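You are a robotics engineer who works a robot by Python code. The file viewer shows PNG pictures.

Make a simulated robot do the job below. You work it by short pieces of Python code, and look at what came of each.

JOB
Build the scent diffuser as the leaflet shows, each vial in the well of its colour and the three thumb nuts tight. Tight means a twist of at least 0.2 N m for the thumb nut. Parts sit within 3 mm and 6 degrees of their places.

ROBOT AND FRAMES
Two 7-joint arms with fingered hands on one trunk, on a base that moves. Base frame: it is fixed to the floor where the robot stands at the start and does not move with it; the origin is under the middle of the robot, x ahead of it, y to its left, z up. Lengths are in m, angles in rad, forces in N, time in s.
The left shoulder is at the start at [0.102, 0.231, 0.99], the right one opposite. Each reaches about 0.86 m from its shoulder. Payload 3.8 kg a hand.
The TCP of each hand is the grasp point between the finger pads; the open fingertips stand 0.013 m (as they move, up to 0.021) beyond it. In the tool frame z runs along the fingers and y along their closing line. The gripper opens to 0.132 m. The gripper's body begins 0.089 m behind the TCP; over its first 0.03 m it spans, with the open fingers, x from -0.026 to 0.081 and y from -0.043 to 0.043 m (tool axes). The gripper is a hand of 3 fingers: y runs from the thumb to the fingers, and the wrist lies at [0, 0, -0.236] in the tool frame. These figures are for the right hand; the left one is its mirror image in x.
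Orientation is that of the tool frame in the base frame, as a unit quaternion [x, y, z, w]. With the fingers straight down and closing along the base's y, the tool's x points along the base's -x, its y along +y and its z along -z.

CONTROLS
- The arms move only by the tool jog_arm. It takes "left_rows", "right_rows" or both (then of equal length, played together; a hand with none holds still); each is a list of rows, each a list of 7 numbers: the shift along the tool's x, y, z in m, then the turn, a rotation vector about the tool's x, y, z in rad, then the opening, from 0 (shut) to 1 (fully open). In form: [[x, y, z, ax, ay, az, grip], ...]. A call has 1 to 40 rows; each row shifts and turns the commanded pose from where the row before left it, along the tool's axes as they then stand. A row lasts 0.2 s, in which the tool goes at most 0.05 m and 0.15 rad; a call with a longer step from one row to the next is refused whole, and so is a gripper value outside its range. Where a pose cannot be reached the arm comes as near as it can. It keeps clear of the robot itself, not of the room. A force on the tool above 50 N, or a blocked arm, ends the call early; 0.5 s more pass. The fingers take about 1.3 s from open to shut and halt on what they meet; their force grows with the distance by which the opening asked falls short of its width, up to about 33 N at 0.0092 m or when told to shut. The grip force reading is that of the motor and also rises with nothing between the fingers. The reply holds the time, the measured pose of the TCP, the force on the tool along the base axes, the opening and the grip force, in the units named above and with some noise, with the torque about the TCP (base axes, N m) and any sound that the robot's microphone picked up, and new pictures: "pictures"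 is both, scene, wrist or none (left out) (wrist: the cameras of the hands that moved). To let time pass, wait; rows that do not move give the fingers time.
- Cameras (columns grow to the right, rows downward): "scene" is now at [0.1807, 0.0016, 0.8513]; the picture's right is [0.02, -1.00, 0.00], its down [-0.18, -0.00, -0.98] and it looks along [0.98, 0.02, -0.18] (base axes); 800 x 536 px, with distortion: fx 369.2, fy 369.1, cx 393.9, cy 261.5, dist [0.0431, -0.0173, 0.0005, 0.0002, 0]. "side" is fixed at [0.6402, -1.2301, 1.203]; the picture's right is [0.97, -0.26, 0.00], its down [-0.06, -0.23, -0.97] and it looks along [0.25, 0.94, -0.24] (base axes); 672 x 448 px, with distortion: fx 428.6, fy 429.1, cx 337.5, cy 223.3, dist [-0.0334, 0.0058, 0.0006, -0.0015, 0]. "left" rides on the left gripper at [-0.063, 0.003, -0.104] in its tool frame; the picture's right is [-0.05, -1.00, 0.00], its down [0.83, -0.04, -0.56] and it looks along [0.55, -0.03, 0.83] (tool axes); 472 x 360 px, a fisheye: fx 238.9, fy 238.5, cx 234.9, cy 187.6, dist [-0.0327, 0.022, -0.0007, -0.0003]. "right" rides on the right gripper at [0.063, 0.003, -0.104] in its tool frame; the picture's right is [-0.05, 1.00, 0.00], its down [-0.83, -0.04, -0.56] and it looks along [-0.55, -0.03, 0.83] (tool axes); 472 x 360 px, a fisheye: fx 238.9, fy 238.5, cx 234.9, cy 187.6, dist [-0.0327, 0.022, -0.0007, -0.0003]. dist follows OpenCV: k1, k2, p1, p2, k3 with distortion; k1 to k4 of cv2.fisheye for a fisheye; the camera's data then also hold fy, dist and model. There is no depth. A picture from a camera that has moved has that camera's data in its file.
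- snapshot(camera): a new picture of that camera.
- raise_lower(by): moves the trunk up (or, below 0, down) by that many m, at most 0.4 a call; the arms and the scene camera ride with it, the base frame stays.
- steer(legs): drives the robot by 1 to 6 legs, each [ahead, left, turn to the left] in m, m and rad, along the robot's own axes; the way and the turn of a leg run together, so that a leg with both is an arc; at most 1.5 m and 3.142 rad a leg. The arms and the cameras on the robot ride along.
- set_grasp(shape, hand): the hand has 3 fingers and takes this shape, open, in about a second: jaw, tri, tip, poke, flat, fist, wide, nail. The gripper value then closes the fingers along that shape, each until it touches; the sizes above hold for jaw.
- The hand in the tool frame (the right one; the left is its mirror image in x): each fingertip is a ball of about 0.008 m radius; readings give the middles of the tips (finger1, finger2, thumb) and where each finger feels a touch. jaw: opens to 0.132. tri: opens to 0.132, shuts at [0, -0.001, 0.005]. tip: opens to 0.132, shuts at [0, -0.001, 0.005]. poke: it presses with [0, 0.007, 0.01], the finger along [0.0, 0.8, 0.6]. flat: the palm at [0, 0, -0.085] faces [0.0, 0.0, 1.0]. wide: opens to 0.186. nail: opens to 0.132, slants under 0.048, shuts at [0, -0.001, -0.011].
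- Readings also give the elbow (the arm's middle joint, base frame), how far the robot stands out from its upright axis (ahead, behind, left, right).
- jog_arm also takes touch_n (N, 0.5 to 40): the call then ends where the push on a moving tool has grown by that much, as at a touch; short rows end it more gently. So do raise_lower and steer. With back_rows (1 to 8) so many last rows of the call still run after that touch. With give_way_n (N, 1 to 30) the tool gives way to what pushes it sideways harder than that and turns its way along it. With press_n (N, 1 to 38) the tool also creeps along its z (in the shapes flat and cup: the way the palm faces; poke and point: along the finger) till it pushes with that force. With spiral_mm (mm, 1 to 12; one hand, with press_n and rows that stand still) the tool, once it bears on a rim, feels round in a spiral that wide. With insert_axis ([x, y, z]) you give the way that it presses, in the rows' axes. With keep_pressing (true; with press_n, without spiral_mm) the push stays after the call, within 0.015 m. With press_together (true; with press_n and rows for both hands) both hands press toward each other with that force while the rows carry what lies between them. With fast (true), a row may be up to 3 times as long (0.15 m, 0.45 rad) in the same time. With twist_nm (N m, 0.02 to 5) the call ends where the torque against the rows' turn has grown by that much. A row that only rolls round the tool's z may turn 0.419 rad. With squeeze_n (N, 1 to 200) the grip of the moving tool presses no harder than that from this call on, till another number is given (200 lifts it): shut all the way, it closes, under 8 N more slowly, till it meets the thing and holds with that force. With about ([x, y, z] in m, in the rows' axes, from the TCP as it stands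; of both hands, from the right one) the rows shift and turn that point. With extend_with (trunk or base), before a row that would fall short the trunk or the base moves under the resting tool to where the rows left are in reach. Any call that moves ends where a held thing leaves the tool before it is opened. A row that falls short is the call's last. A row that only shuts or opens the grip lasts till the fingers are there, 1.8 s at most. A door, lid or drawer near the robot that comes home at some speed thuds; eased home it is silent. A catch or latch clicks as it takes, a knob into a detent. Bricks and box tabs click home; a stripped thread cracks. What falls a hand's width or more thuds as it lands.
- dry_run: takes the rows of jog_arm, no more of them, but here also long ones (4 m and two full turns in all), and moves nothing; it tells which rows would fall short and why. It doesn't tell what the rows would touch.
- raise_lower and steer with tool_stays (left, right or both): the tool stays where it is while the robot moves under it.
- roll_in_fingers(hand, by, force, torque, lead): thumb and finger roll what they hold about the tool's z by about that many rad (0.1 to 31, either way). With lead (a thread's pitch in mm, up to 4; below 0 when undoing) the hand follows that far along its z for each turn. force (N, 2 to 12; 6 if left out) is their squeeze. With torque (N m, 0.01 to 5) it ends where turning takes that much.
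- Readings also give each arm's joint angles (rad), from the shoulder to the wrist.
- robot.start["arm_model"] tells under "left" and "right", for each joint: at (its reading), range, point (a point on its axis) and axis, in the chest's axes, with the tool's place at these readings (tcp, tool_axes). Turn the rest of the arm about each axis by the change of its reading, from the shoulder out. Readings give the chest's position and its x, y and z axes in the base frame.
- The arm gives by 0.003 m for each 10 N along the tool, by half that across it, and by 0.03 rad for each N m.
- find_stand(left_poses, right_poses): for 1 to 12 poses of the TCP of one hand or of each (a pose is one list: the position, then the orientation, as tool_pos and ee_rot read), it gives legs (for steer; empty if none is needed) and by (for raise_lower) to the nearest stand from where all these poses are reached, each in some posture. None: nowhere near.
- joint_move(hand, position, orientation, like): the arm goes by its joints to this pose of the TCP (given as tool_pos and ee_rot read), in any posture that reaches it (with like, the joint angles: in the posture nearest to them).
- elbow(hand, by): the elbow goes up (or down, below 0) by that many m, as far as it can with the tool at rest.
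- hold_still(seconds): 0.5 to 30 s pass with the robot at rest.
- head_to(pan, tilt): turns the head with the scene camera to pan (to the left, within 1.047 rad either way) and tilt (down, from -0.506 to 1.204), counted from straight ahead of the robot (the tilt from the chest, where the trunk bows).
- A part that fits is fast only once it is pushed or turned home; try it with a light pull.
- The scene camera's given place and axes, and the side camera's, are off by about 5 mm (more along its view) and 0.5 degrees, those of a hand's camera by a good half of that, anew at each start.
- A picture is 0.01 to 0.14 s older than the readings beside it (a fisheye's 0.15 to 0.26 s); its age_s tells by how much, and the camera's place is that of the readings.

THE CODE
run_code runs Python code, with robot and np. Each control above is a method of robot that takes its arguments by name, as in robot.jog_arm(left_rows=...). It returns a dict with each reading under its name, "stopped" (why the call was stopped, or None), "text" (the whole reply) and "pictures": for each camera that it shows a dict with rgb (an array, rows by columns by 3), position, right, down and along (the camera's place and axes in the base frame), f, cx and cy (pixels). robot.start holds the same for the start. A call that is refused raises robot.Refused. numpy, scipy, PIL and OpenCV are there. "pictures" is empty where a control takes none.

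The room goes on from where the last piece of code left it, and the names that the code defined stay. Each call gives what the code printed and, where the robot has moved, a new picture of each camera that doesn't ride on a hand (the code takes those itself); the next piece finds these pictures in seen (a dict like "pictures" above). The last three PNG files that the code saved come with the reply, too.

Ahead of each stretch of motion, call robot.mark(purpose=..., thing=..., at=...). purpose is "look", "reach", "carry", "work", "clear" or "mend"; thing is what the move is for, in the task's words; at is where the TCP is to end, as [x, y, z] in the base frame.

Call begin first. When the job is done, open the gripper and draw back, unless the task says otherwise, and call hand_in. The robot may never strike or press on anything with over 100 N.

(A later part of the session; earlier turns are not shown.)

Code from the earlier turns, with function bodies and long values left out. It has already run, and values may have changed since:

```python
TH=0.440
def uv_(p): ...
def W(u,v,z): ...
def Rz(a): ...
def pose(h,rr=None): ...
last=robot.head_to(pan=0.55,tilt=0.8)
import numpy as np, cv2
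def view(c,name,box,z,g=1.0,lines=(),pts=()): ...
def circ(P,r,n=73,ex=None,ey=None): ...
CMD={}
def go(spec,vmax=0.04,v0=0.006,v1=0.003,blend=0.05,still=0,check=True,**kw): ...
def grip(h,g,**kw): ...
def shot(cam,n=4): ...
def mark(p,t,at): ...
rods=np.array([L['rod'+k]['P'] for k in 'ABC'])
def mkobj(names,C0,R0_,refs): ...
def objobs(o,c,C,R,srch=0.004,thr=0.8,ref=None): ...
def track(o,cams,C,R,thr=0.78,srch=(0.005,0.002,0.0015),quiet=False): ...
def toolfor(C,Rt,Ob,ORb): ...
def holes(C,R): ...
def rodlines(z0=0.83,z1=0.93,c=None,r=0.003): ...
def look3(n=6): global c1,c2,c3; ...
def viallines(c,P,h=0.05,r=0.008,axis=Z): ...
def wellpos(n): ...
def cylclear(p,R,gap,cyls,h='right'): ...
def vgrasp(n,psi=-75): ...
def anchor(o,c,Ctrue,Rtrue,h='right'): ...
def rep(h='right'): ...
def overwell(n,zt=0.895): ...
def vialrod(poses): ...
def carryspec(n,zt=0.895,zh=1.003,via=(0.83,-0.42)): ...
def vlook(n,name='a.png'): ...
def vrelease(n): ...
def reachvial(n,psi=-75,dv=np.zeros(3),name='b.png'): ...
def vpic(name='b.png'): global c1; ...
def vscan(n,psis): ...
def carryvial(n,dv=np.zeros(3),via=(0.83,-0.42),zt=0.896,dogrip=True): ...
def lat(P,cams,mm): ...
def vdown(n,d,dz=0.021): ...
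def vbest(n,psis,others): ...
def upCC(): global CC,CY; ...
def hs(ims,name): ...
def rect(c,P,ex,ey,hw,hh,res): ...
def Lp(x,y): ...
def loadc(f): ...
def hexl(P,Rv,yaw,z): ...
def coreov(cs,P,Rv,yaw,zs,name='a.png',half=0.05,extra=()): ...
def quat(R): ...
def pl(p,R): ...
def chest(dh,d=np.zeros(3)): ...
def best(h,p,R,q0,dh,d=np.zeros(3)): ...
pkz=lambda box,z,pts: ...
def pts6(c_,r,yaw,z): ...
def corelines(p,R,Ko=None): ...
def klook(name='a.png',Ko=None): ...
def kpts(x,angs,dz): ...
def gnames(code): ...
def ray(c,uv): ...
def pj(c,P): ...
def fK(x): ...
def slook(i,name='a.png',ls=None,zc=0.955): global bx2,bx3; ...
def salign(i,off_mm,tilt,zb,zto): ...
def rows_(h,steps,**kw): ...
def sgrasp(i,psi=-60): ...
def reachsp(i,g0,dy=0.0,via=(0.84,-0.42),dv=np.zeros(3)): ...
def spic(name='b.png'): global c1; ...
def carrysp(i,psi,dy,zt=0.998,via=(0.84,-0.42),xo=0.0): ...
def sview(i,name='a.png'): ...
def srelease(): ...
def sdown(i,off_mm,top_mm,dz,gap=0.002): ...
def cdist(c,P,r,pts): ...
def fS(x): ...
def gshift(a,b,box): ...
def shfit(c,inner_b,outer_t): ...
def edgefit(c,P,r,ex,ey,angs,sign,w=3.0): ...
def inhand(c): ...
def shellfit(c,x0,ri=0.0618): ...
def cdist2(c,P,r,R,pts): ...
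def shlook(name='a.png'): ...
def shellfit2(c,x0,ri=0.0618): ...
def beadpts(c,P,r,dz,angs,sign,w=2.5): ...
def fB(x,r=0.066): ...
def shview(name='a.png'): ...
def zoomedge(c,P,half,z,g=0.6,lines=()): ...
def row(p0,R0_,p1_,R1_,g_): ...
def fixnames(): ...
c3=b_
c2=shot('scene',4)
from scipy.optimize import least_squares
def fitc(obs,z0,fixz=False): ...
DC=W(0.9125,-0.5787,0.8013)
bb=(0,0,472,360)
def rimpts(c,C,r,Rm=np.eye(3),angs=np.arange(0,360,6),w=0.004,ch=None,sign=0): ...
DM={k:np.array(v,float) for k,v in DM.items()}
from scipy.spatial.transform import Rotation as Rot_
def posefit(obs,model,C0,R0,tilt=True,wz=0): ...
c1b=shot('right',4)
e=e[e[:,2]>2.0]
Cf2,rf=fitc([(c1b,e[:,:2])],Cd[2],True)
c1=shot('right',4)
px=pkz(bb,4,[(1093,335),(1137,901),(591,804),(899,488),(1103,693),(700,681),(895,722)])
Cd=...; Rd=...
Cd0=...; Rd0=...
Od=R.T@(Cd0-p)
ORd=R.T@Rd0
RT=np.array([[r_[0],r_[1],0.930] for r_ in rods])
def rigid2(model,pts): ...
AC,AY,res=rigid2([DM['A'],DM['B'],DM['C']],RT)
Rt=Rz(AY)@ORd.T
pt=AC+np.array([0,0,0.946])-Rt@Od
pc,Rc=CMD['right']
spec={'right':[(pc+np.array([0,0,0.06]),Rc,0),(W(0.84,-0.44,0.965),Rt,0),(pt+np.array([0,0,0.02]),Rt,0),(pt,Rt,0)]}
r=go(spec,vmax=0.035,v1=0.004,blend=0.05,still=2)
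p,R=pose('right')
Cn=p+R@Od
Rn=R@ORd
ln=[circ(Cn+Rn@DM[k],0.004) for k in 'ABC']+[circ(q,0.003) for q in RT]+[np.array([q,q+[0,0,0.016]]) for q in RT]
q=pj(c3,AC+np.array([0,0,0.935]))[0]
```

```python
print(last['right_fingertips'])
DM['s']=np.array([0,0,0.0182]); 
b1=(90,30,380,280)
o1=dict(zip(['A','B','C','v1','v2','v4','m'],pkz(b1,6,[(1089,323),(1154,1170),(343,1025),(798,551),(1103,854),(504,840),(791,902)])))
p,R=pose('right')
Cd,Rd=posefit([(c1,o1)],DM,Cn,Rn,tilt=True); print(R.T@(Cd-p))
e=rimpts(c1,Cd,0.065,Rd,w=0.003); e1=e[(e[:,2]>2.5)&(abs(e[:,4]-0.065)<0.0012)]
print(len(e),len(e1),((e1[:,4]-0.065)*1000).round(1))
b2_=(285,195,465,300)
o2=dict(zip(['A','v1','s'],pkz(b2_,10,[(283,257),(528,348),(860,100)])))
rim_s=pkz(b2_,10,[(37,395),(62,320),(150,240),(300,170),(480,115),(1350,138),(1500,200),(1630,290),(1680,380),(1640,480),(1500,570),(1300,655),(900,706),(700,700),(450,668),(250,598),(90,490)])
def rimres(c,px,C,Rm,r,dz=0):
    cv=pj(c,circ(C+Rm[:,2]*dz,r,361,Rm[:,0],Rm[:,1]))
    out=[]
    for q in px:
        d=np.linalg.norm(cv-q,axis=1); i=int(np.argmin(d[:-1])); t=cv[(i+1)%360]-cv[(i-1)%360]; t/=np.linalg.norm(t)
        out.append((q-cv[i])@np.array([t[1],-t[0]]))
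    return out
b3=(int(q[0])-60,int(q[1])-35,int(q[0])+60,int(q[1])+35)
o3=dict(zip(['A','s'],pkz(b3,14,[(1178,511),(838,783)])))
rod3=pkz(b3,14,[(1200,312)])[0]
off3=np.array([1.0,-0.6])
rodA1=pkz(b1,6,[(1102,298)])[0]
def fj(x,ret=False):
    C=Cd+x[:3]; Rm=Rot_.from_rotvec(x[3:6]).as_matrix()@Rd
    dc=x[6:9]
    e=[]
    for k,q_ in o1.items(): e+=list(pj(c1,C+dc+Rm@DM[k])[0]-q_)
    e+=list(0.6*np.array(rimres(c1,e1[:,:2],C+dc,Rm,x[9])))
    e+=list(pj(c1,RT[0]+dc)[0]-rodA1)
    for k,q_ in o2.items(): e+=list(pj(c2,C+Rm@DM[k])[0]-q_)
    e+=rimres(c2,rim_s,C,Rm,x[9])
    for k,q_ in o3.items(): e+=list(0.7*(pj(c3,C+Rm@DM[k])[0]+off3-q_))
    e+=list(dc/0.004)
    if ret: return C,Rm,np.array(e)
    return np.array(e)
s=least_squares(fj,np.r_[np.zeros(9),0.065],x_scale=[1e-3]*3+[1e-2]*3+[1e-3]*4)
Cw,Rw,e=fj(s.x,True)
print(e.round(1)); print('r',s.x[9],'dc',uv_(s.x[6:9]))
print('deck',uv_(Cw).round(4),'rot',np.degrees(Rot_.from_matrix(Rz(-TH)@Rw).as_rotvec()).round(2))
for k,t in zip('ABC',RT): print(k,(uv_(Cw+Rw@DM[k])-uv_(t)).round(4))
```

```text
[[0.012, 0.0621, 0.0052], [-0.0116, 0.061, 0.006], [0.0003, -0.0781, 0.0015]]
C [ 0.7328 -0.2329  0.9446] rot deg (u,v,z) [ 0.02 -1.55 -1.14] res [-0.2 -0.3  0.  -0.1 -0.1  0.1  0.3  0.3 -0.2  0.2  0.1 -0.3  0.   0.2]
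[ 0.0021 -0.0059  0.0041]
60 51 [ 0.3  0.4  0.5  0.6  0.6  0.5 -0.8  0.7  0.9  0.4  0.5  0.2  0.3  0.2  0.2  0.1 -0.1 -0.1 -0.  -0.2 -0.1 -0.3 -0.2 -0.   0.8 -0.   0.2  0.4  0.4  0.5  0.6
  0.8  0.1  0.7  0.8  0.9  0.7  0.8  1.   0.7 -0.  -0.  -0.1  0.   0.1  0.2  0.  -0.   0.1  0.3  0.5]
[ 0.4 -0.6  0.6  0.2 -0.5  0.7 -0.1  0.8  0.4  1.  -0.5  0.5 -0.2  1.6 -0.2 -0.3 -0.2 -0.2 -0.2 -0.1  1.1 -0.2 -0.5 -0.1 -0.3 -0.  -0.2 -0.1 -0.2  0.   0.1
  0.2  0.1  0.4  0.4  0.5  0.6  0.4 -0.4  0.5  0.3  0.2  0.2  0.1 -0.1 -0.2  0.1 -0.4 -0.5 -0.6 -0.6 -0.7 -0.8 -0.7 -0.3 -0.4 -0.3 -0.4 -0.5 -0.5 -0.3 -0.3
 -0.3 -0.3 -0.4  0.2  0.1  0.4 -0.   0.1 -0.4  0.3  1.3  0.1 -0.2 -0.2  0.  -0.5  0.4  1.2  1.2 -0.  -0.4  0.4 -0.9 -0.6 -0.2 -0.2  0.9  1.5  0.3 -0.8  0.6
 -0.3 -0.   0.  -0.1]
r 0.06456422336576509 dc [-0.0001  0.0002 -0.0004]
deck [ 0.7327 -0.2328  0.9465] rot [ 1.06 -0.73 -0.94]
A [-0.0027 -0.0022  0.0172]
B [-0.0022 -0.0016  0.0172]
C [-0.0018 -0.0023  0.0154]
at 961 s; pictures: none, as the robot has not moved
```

```python
pc,Rc=CMD['right']
def corr(Cw,Rw,Ct,Rt_,ftilt=1.0):
    p,R=pose('right'); pc,Rc=CMD['right']
    rv=Rot_.from_matrix(Rt_@Rw.T).as_rotvec(); rv[:2]*=ftilt
    dR=Rot_.from_rotvec(rv).as_matrix()
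    pn=Ct+dR@(p-Cw)
    return pc+(pn-p), dR@Rc
pn,Rn_=corr(Cw,Rw,AC+np.array([0,0,0.9375]),Rz(AY),0.8)
r=go({'right':[(pn,Rn_,0)]},vmax=0.005,v0=0.003,v1=0.002,still=2)
look3()
p,R=pose('right')
Cn=AC+np.array([0,0,0.9375]); Rn=Rz(AY)
ln=[circ(Cn+Rn@DM[k],0.004) for k in 'ABC']+[circ(q_,0.003) for q_ in RT]+[circ(Cn,0.0647),circ(Cn+[0,0,0.0182],0.002),circ(Cn+[0,0,0.0102],0.013)]
a=view(c1,'a.png',(90,30,380,280),6,0.7,lines=ln)
b2_=(285,200,465,305)
a=view(c2,'b.png',b2_,10,0.7,lines=ln)
a=view(c3,'c.png',b3,14,0.7,lines=ln)
```

```text
* right_touch : [[0.0105, 0.0574, 0.003], [-0.0099, 0.0556, 0.0024], [0.0001, -0.0724, 0.0032]]
right uv [ 0.7428 -0.2285  0.938 ] err mm [-0.2 -0.3 -1.9] mrad [ 1.  1. -4.] gap 0.1177 gf 11.7 F [ 0.6  0.6 -1.3] T [ 0.01 -0.04  0.  ] q [1.883, 0.106, -1.382, 0.988, 1.686, -1.506, 0.709]
at 970 s; pictures: scene, side, a.png, b.png, c.png
```

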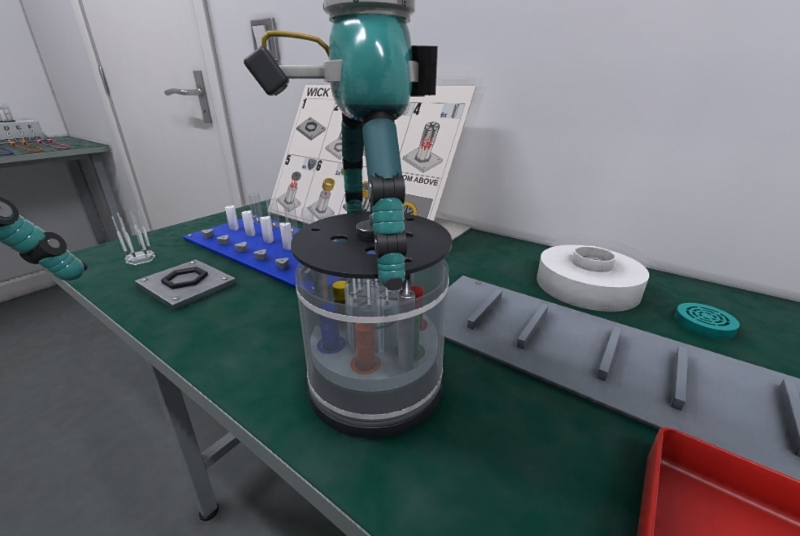

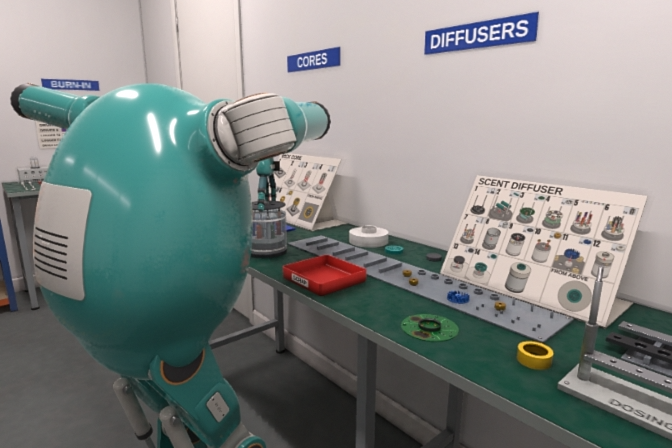

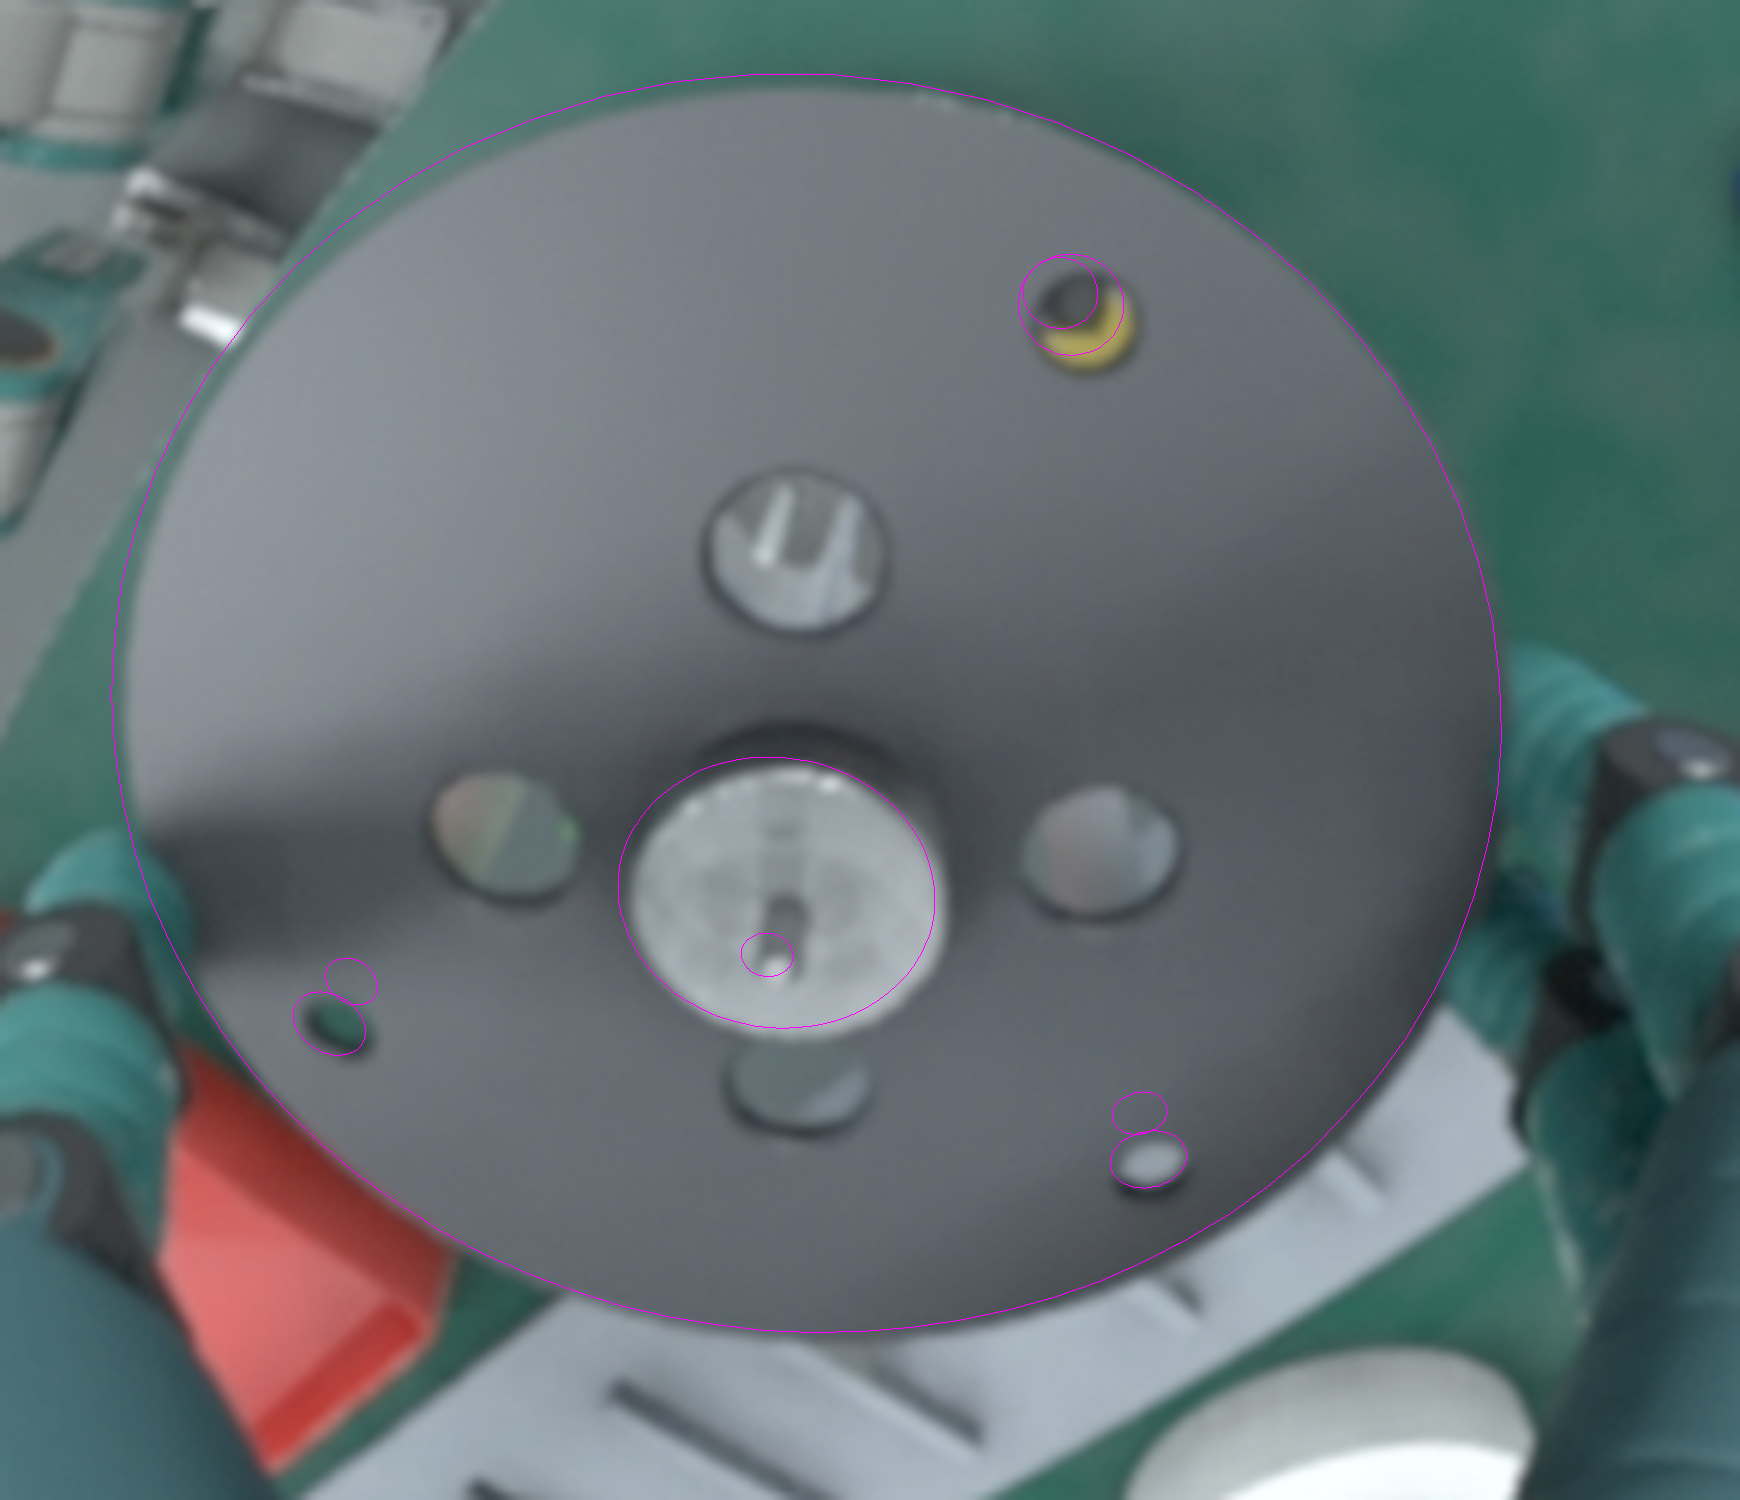

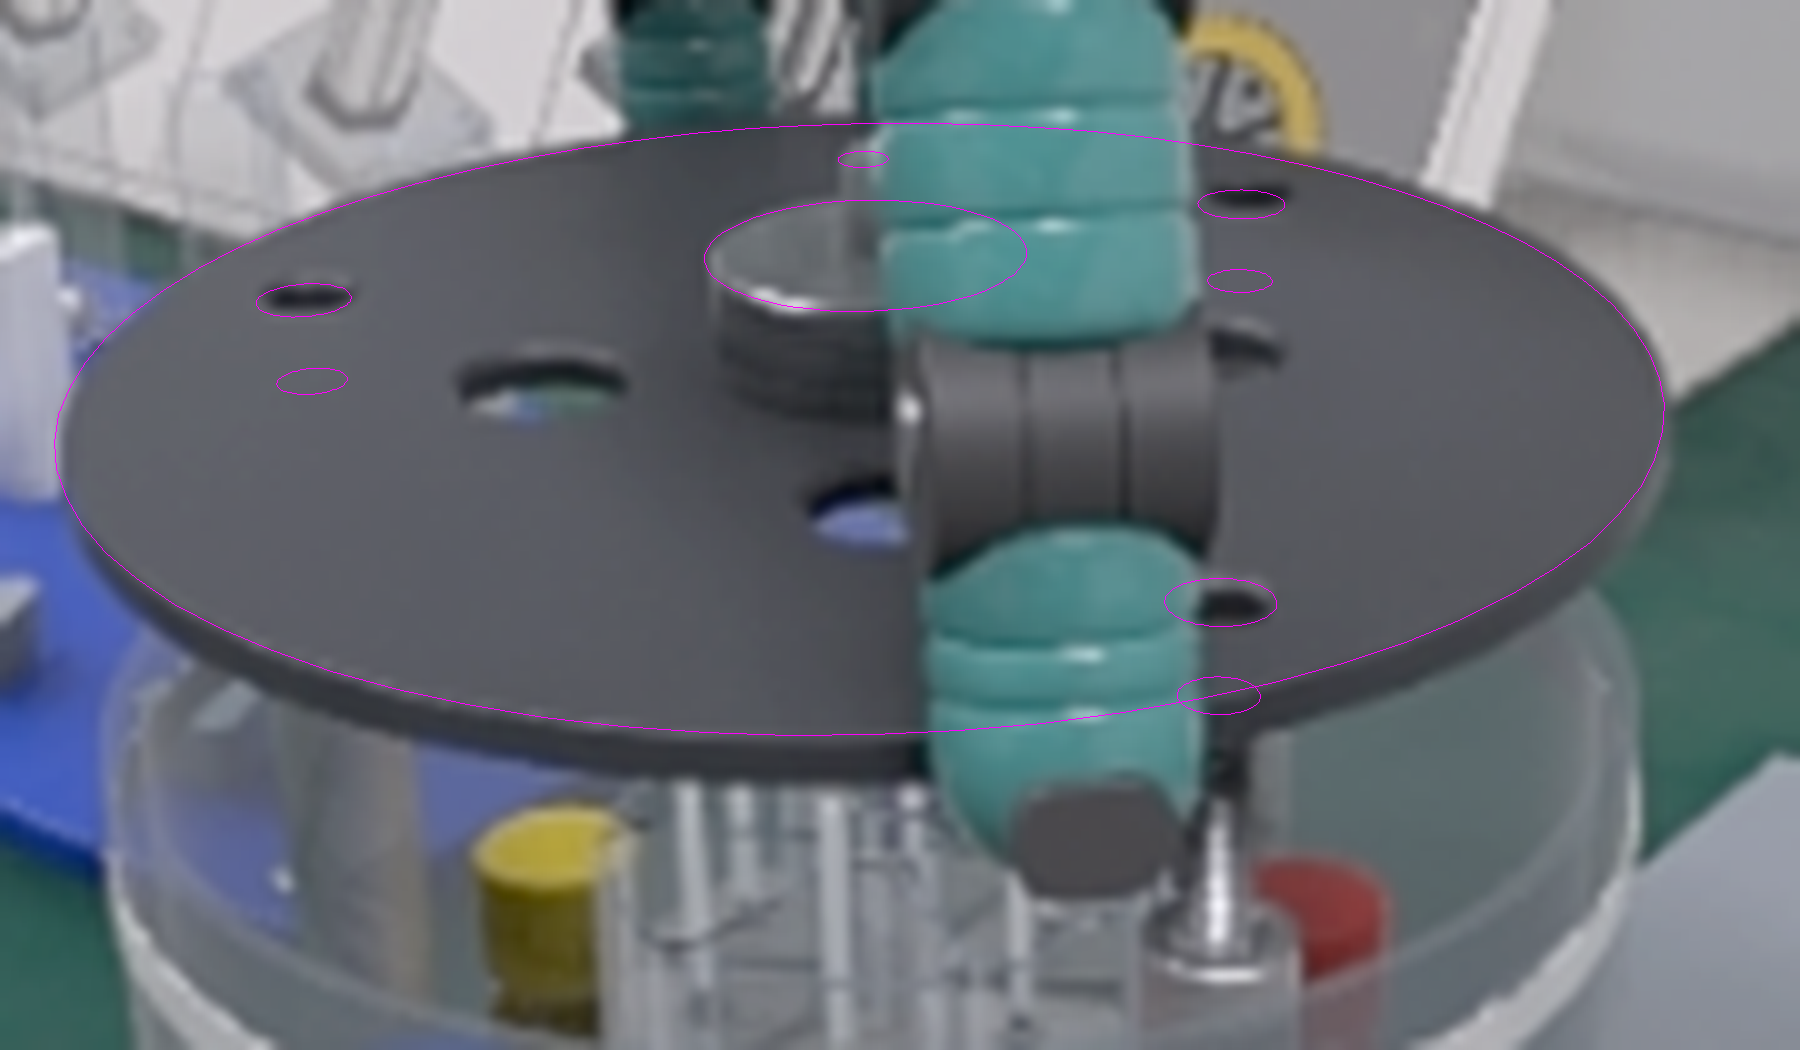

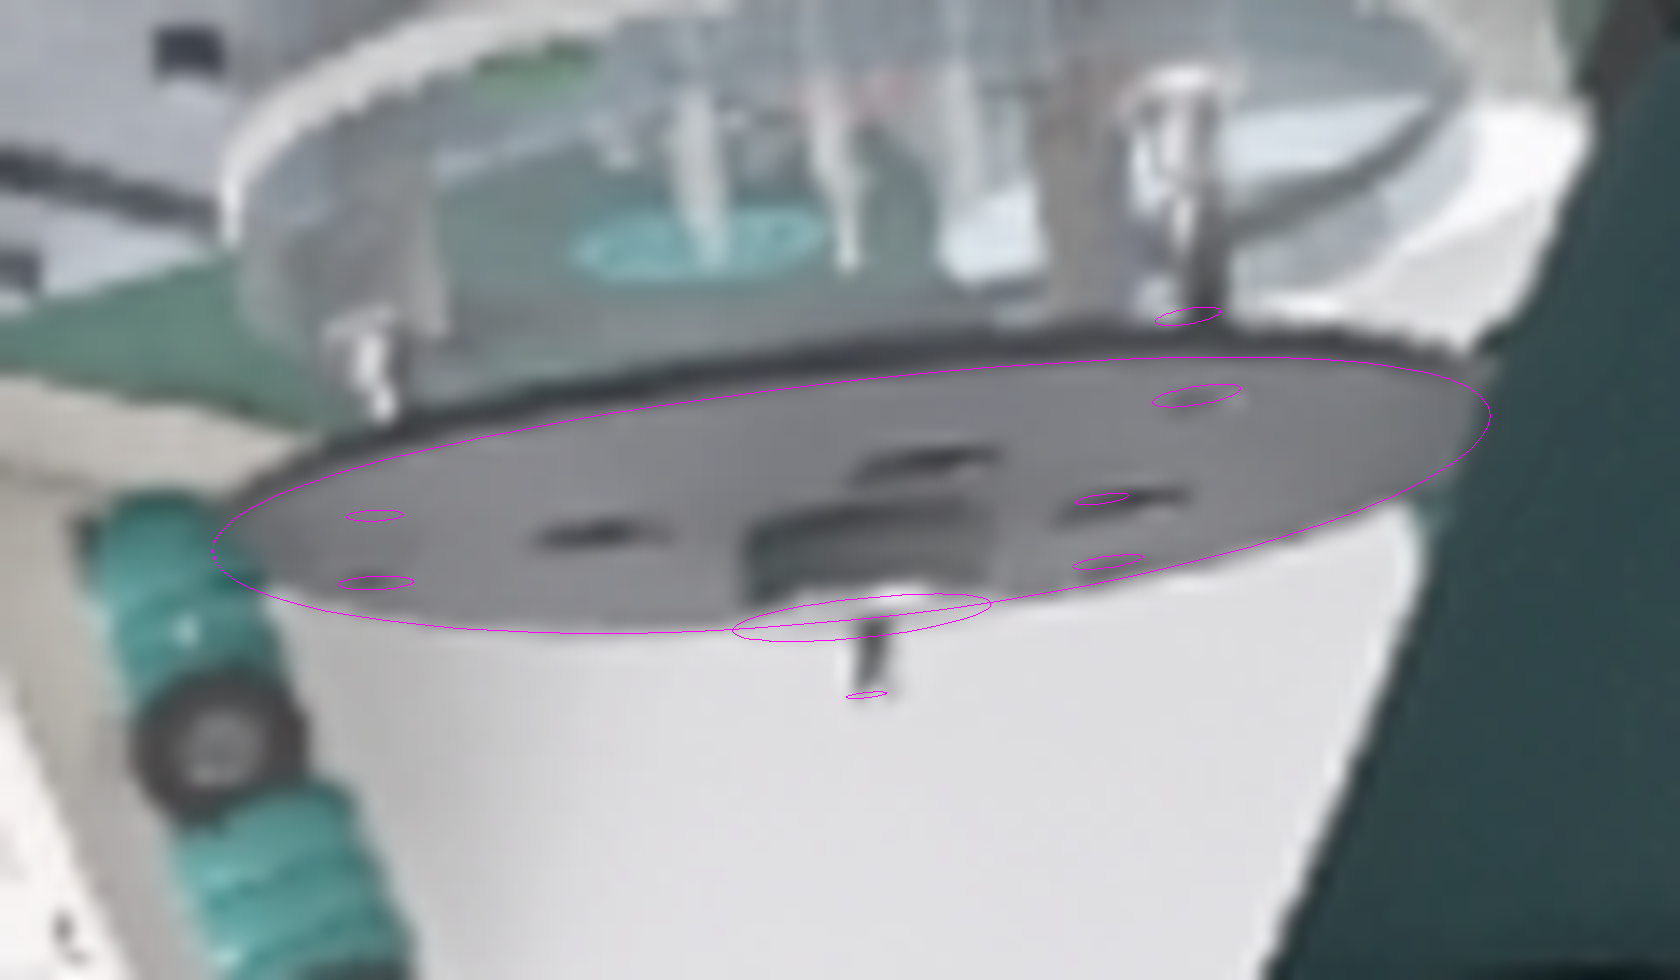

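```python
pc,Rc=CMD['right']
d=W(-0.0006,0.0004,0)
r=go({'right':[(pc+d+np.array([0,0,-0.002]),Rc,0),(pc+d+np.array([0,0,-0.028]),Rc,0)]},vmax=0.003,v0=0.002,v1=0.002,blend=0.001,still=0,touch_n=3.0)
print(r['stopped'])
look3()
Cn=AC+np.array([0,0,0.913])
ln=[circ(q_,0.003) for q_ in RT]+[circ(Cn,0.0647),circ(Cn+[0,0,0.0182],0.002),circ(Cn+[0,0,0.0102],0.013)]
a=view(c1,'a.png',(90,30,380,280),5,0.7,lines=ln)
b2_=(285,210,465,325)
a=view(c2,'b.png',b2_,10,0.7,lines=ln)
a=view(c3,'c.png',(b3[0],b3[1]-15,b3[2],b3[3]-15),14,0.7,lines=ln)
```

```text
STOPPED: stopped in row 9 (right hand): the force on the tool changed by as much as was asked; the commanded pose now lies on the row's line, as far along as the tool got
  * right_touch : [[0.0111, 0.0569, 0.0026], [-0.0108, 0.0565, 0.0037], [-0.0003, -0.0717, 0.0041]]
  * stopped in row 9 (right hand) : the force on the tool changed by as much as was asked; the commanded pose now lies on the row's line, as far along as the tool got
right uv [ 0.7421 -0.2261  0.9196] err mm [-0.4  1.7  7.7] mrad [ 1. -2. -4.] gap 0.1177 gf 11.7 F [ 0.7  0.7 -0.8] T [ 0.03 -0.04  0.02] q [1.852, 0.091, -1.395, 0.976, 1.66, -1.484, 0.703]
stopped in row 9 (right hand): the force on the tool changed by as much as was asked; the commanded pose now lies on the row's line, as far along as the tool got
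at 980 s; pictures: scene, side, a.png, b.png, c.png
```

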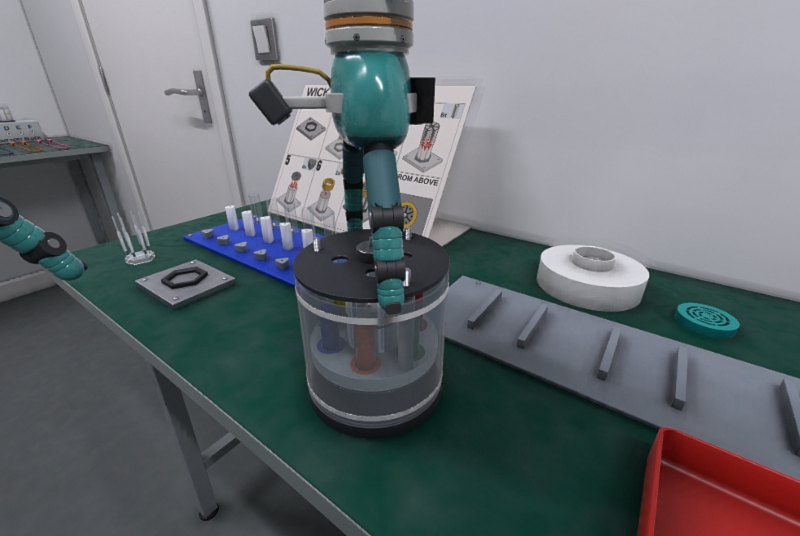

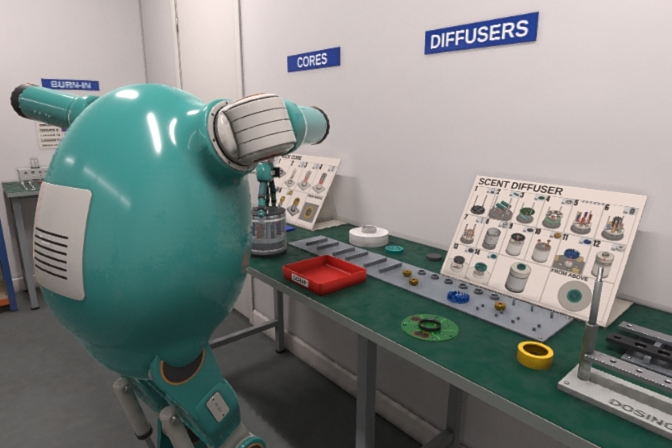

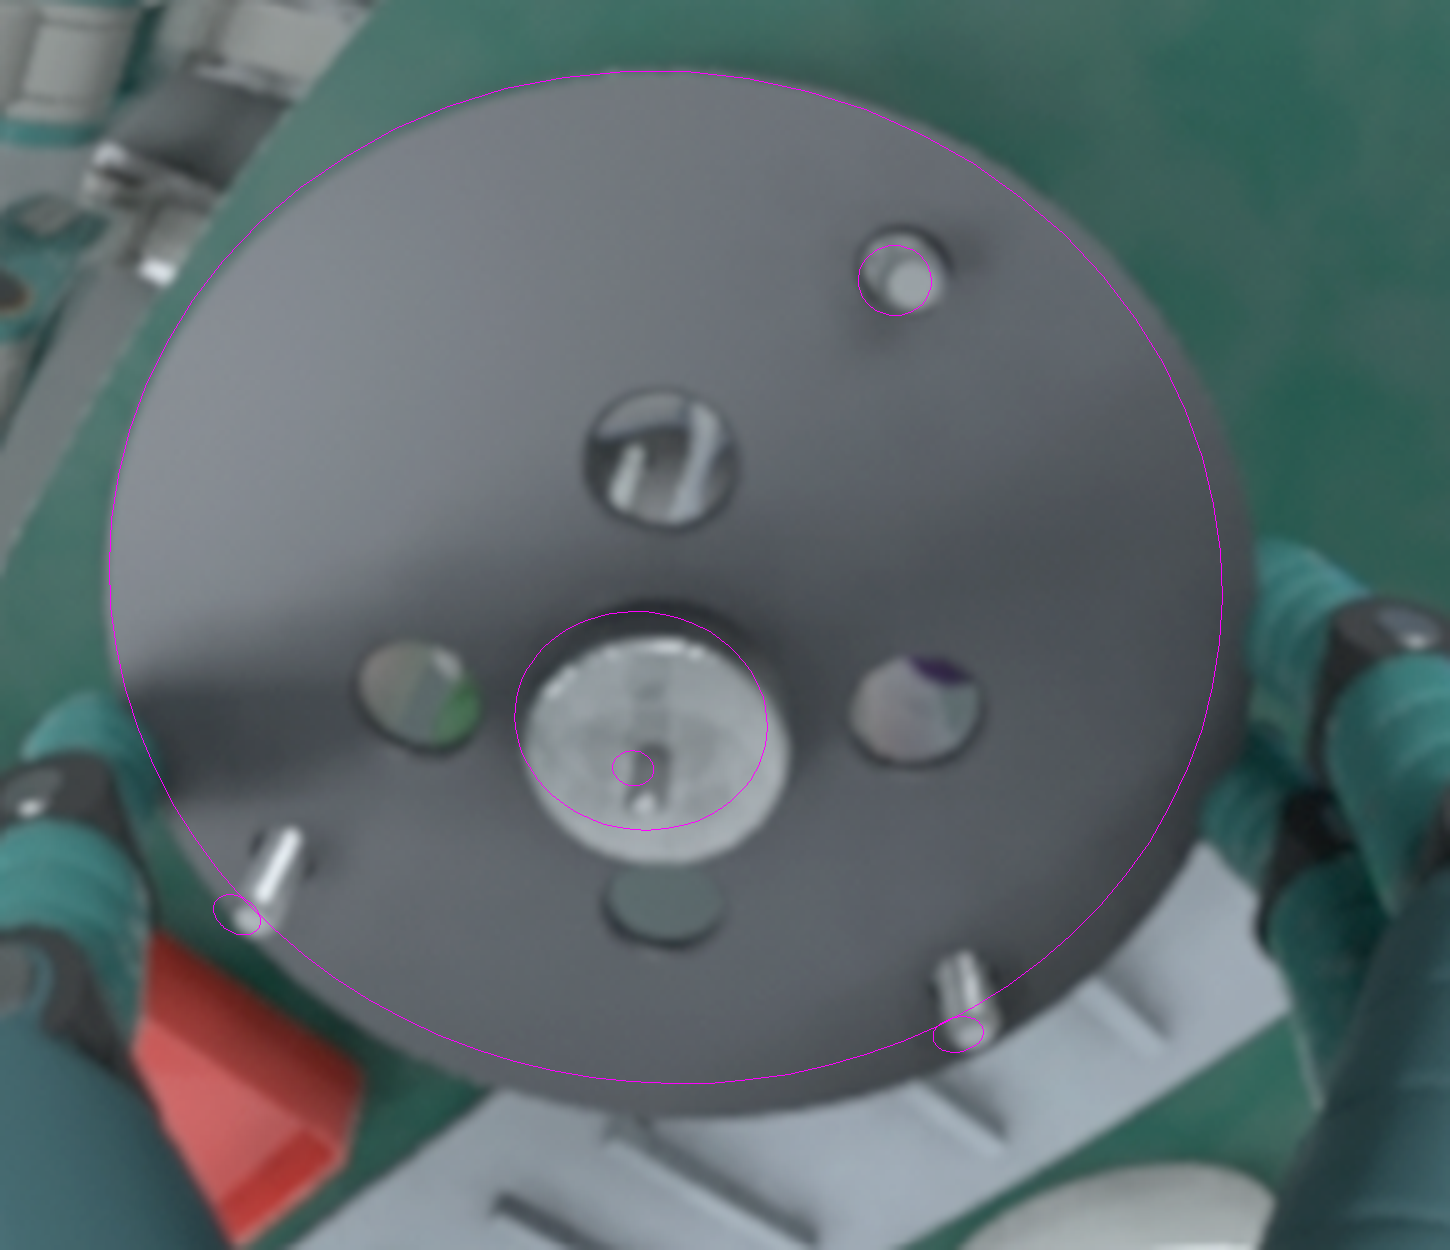

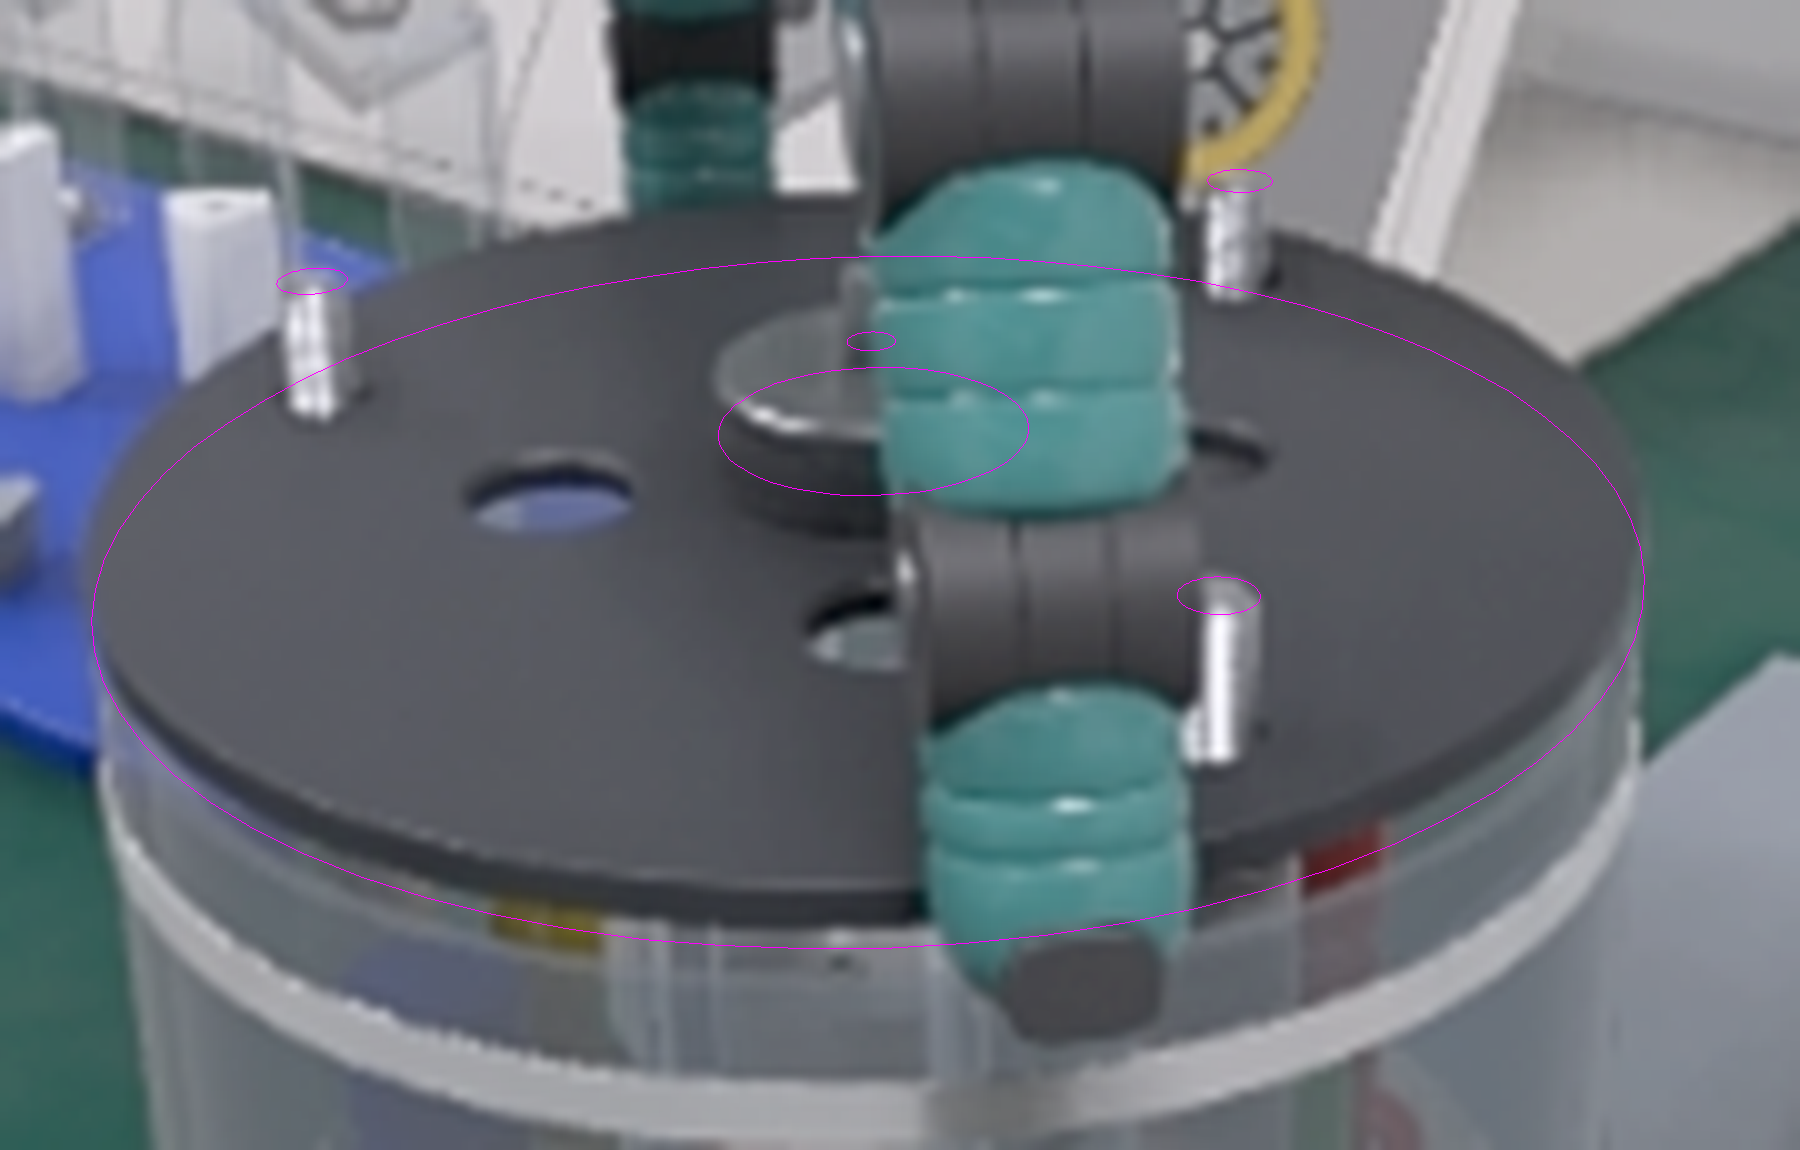

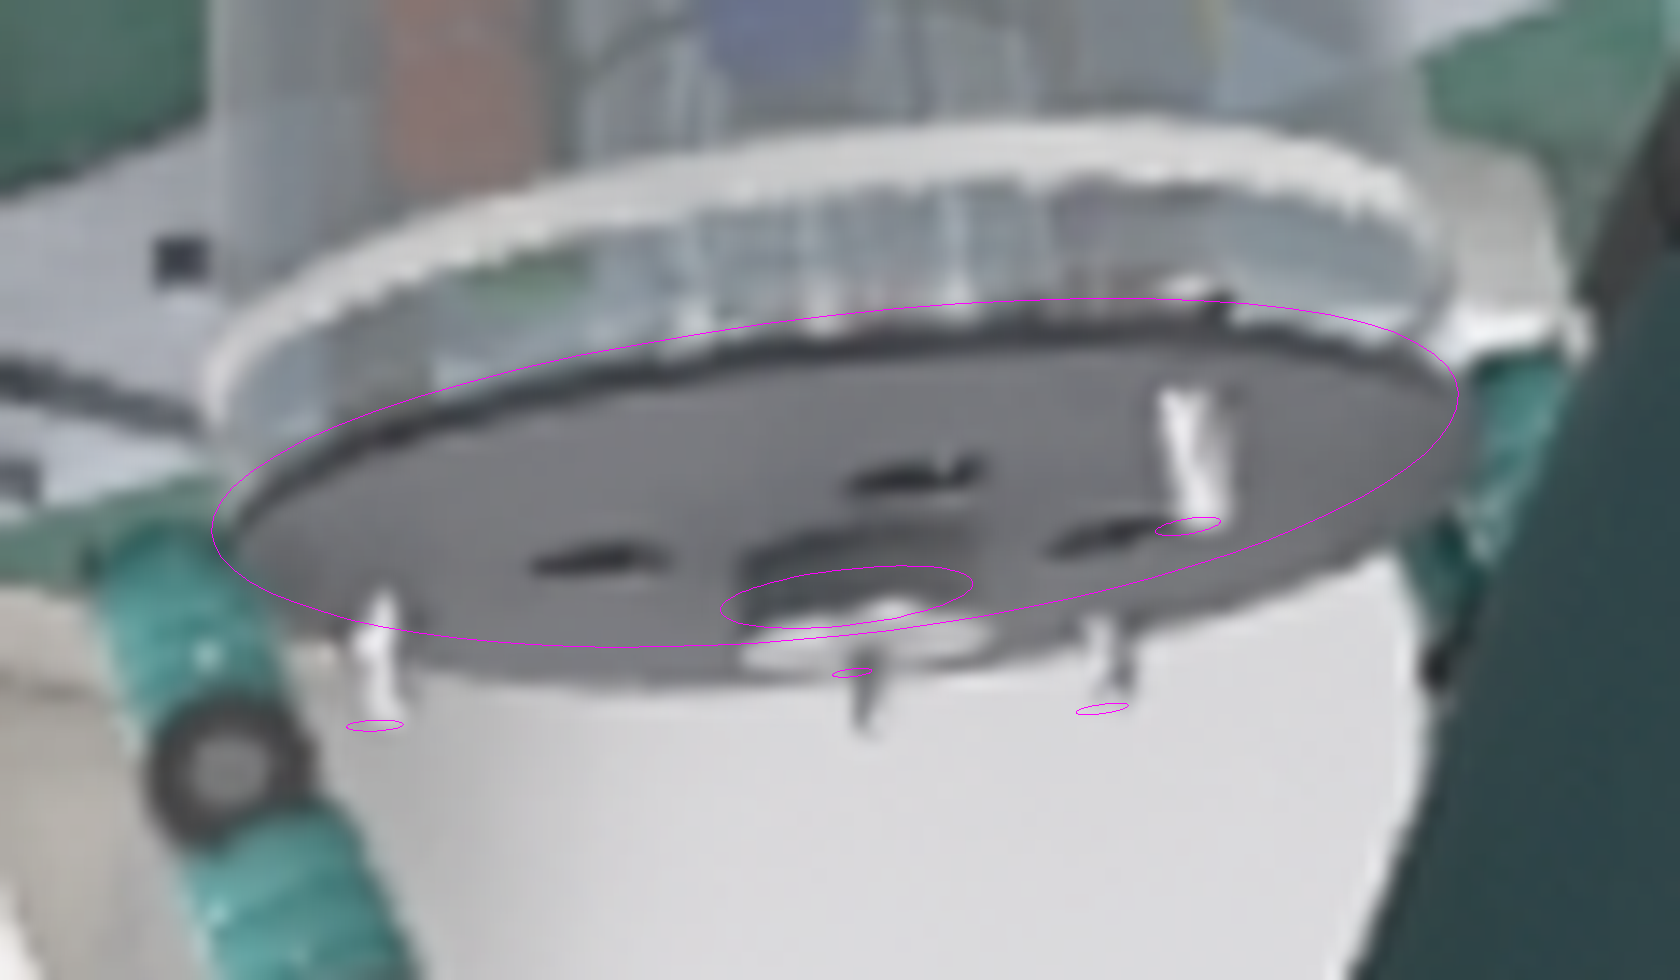

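```python
pc,Rc=CMD['right']
r=go({'right':[(pc+W(-0.0004,-0.0006,-0.0065),Rc,0)]},vmax=0.002,v0=0.002,v1=0.0015,still=0,touch_n=6.0)
look3()
a=view(c2,'b.png',b2_,10,0.7,lines=ln)
a=view(c3,'c.png',(b3[0],b3[1]-15,b3[2],b3[3]-15),14,0.7,lines=ln)
```

```text
* right_touch : [[0.0106, 0.0573, 0.0038], [-0.0115, 0.0562, 0.0043], [0.0, -0.0708, 0.0034]]
right uv [ 0.7432 -0.2263  0.9157] err mm [1.5 0.4 2.6] mrad [-2.  1.  0.] gap 0.1177 gf 11.8 F [1.4 1.4 2.7] T [0.01 0.03 0.01] q [1.845, 0.087, -1.396, 0.974, 1.655, -1.478, 0.703]
at 989 s; pictures: scene, side, b.png, c.png
```

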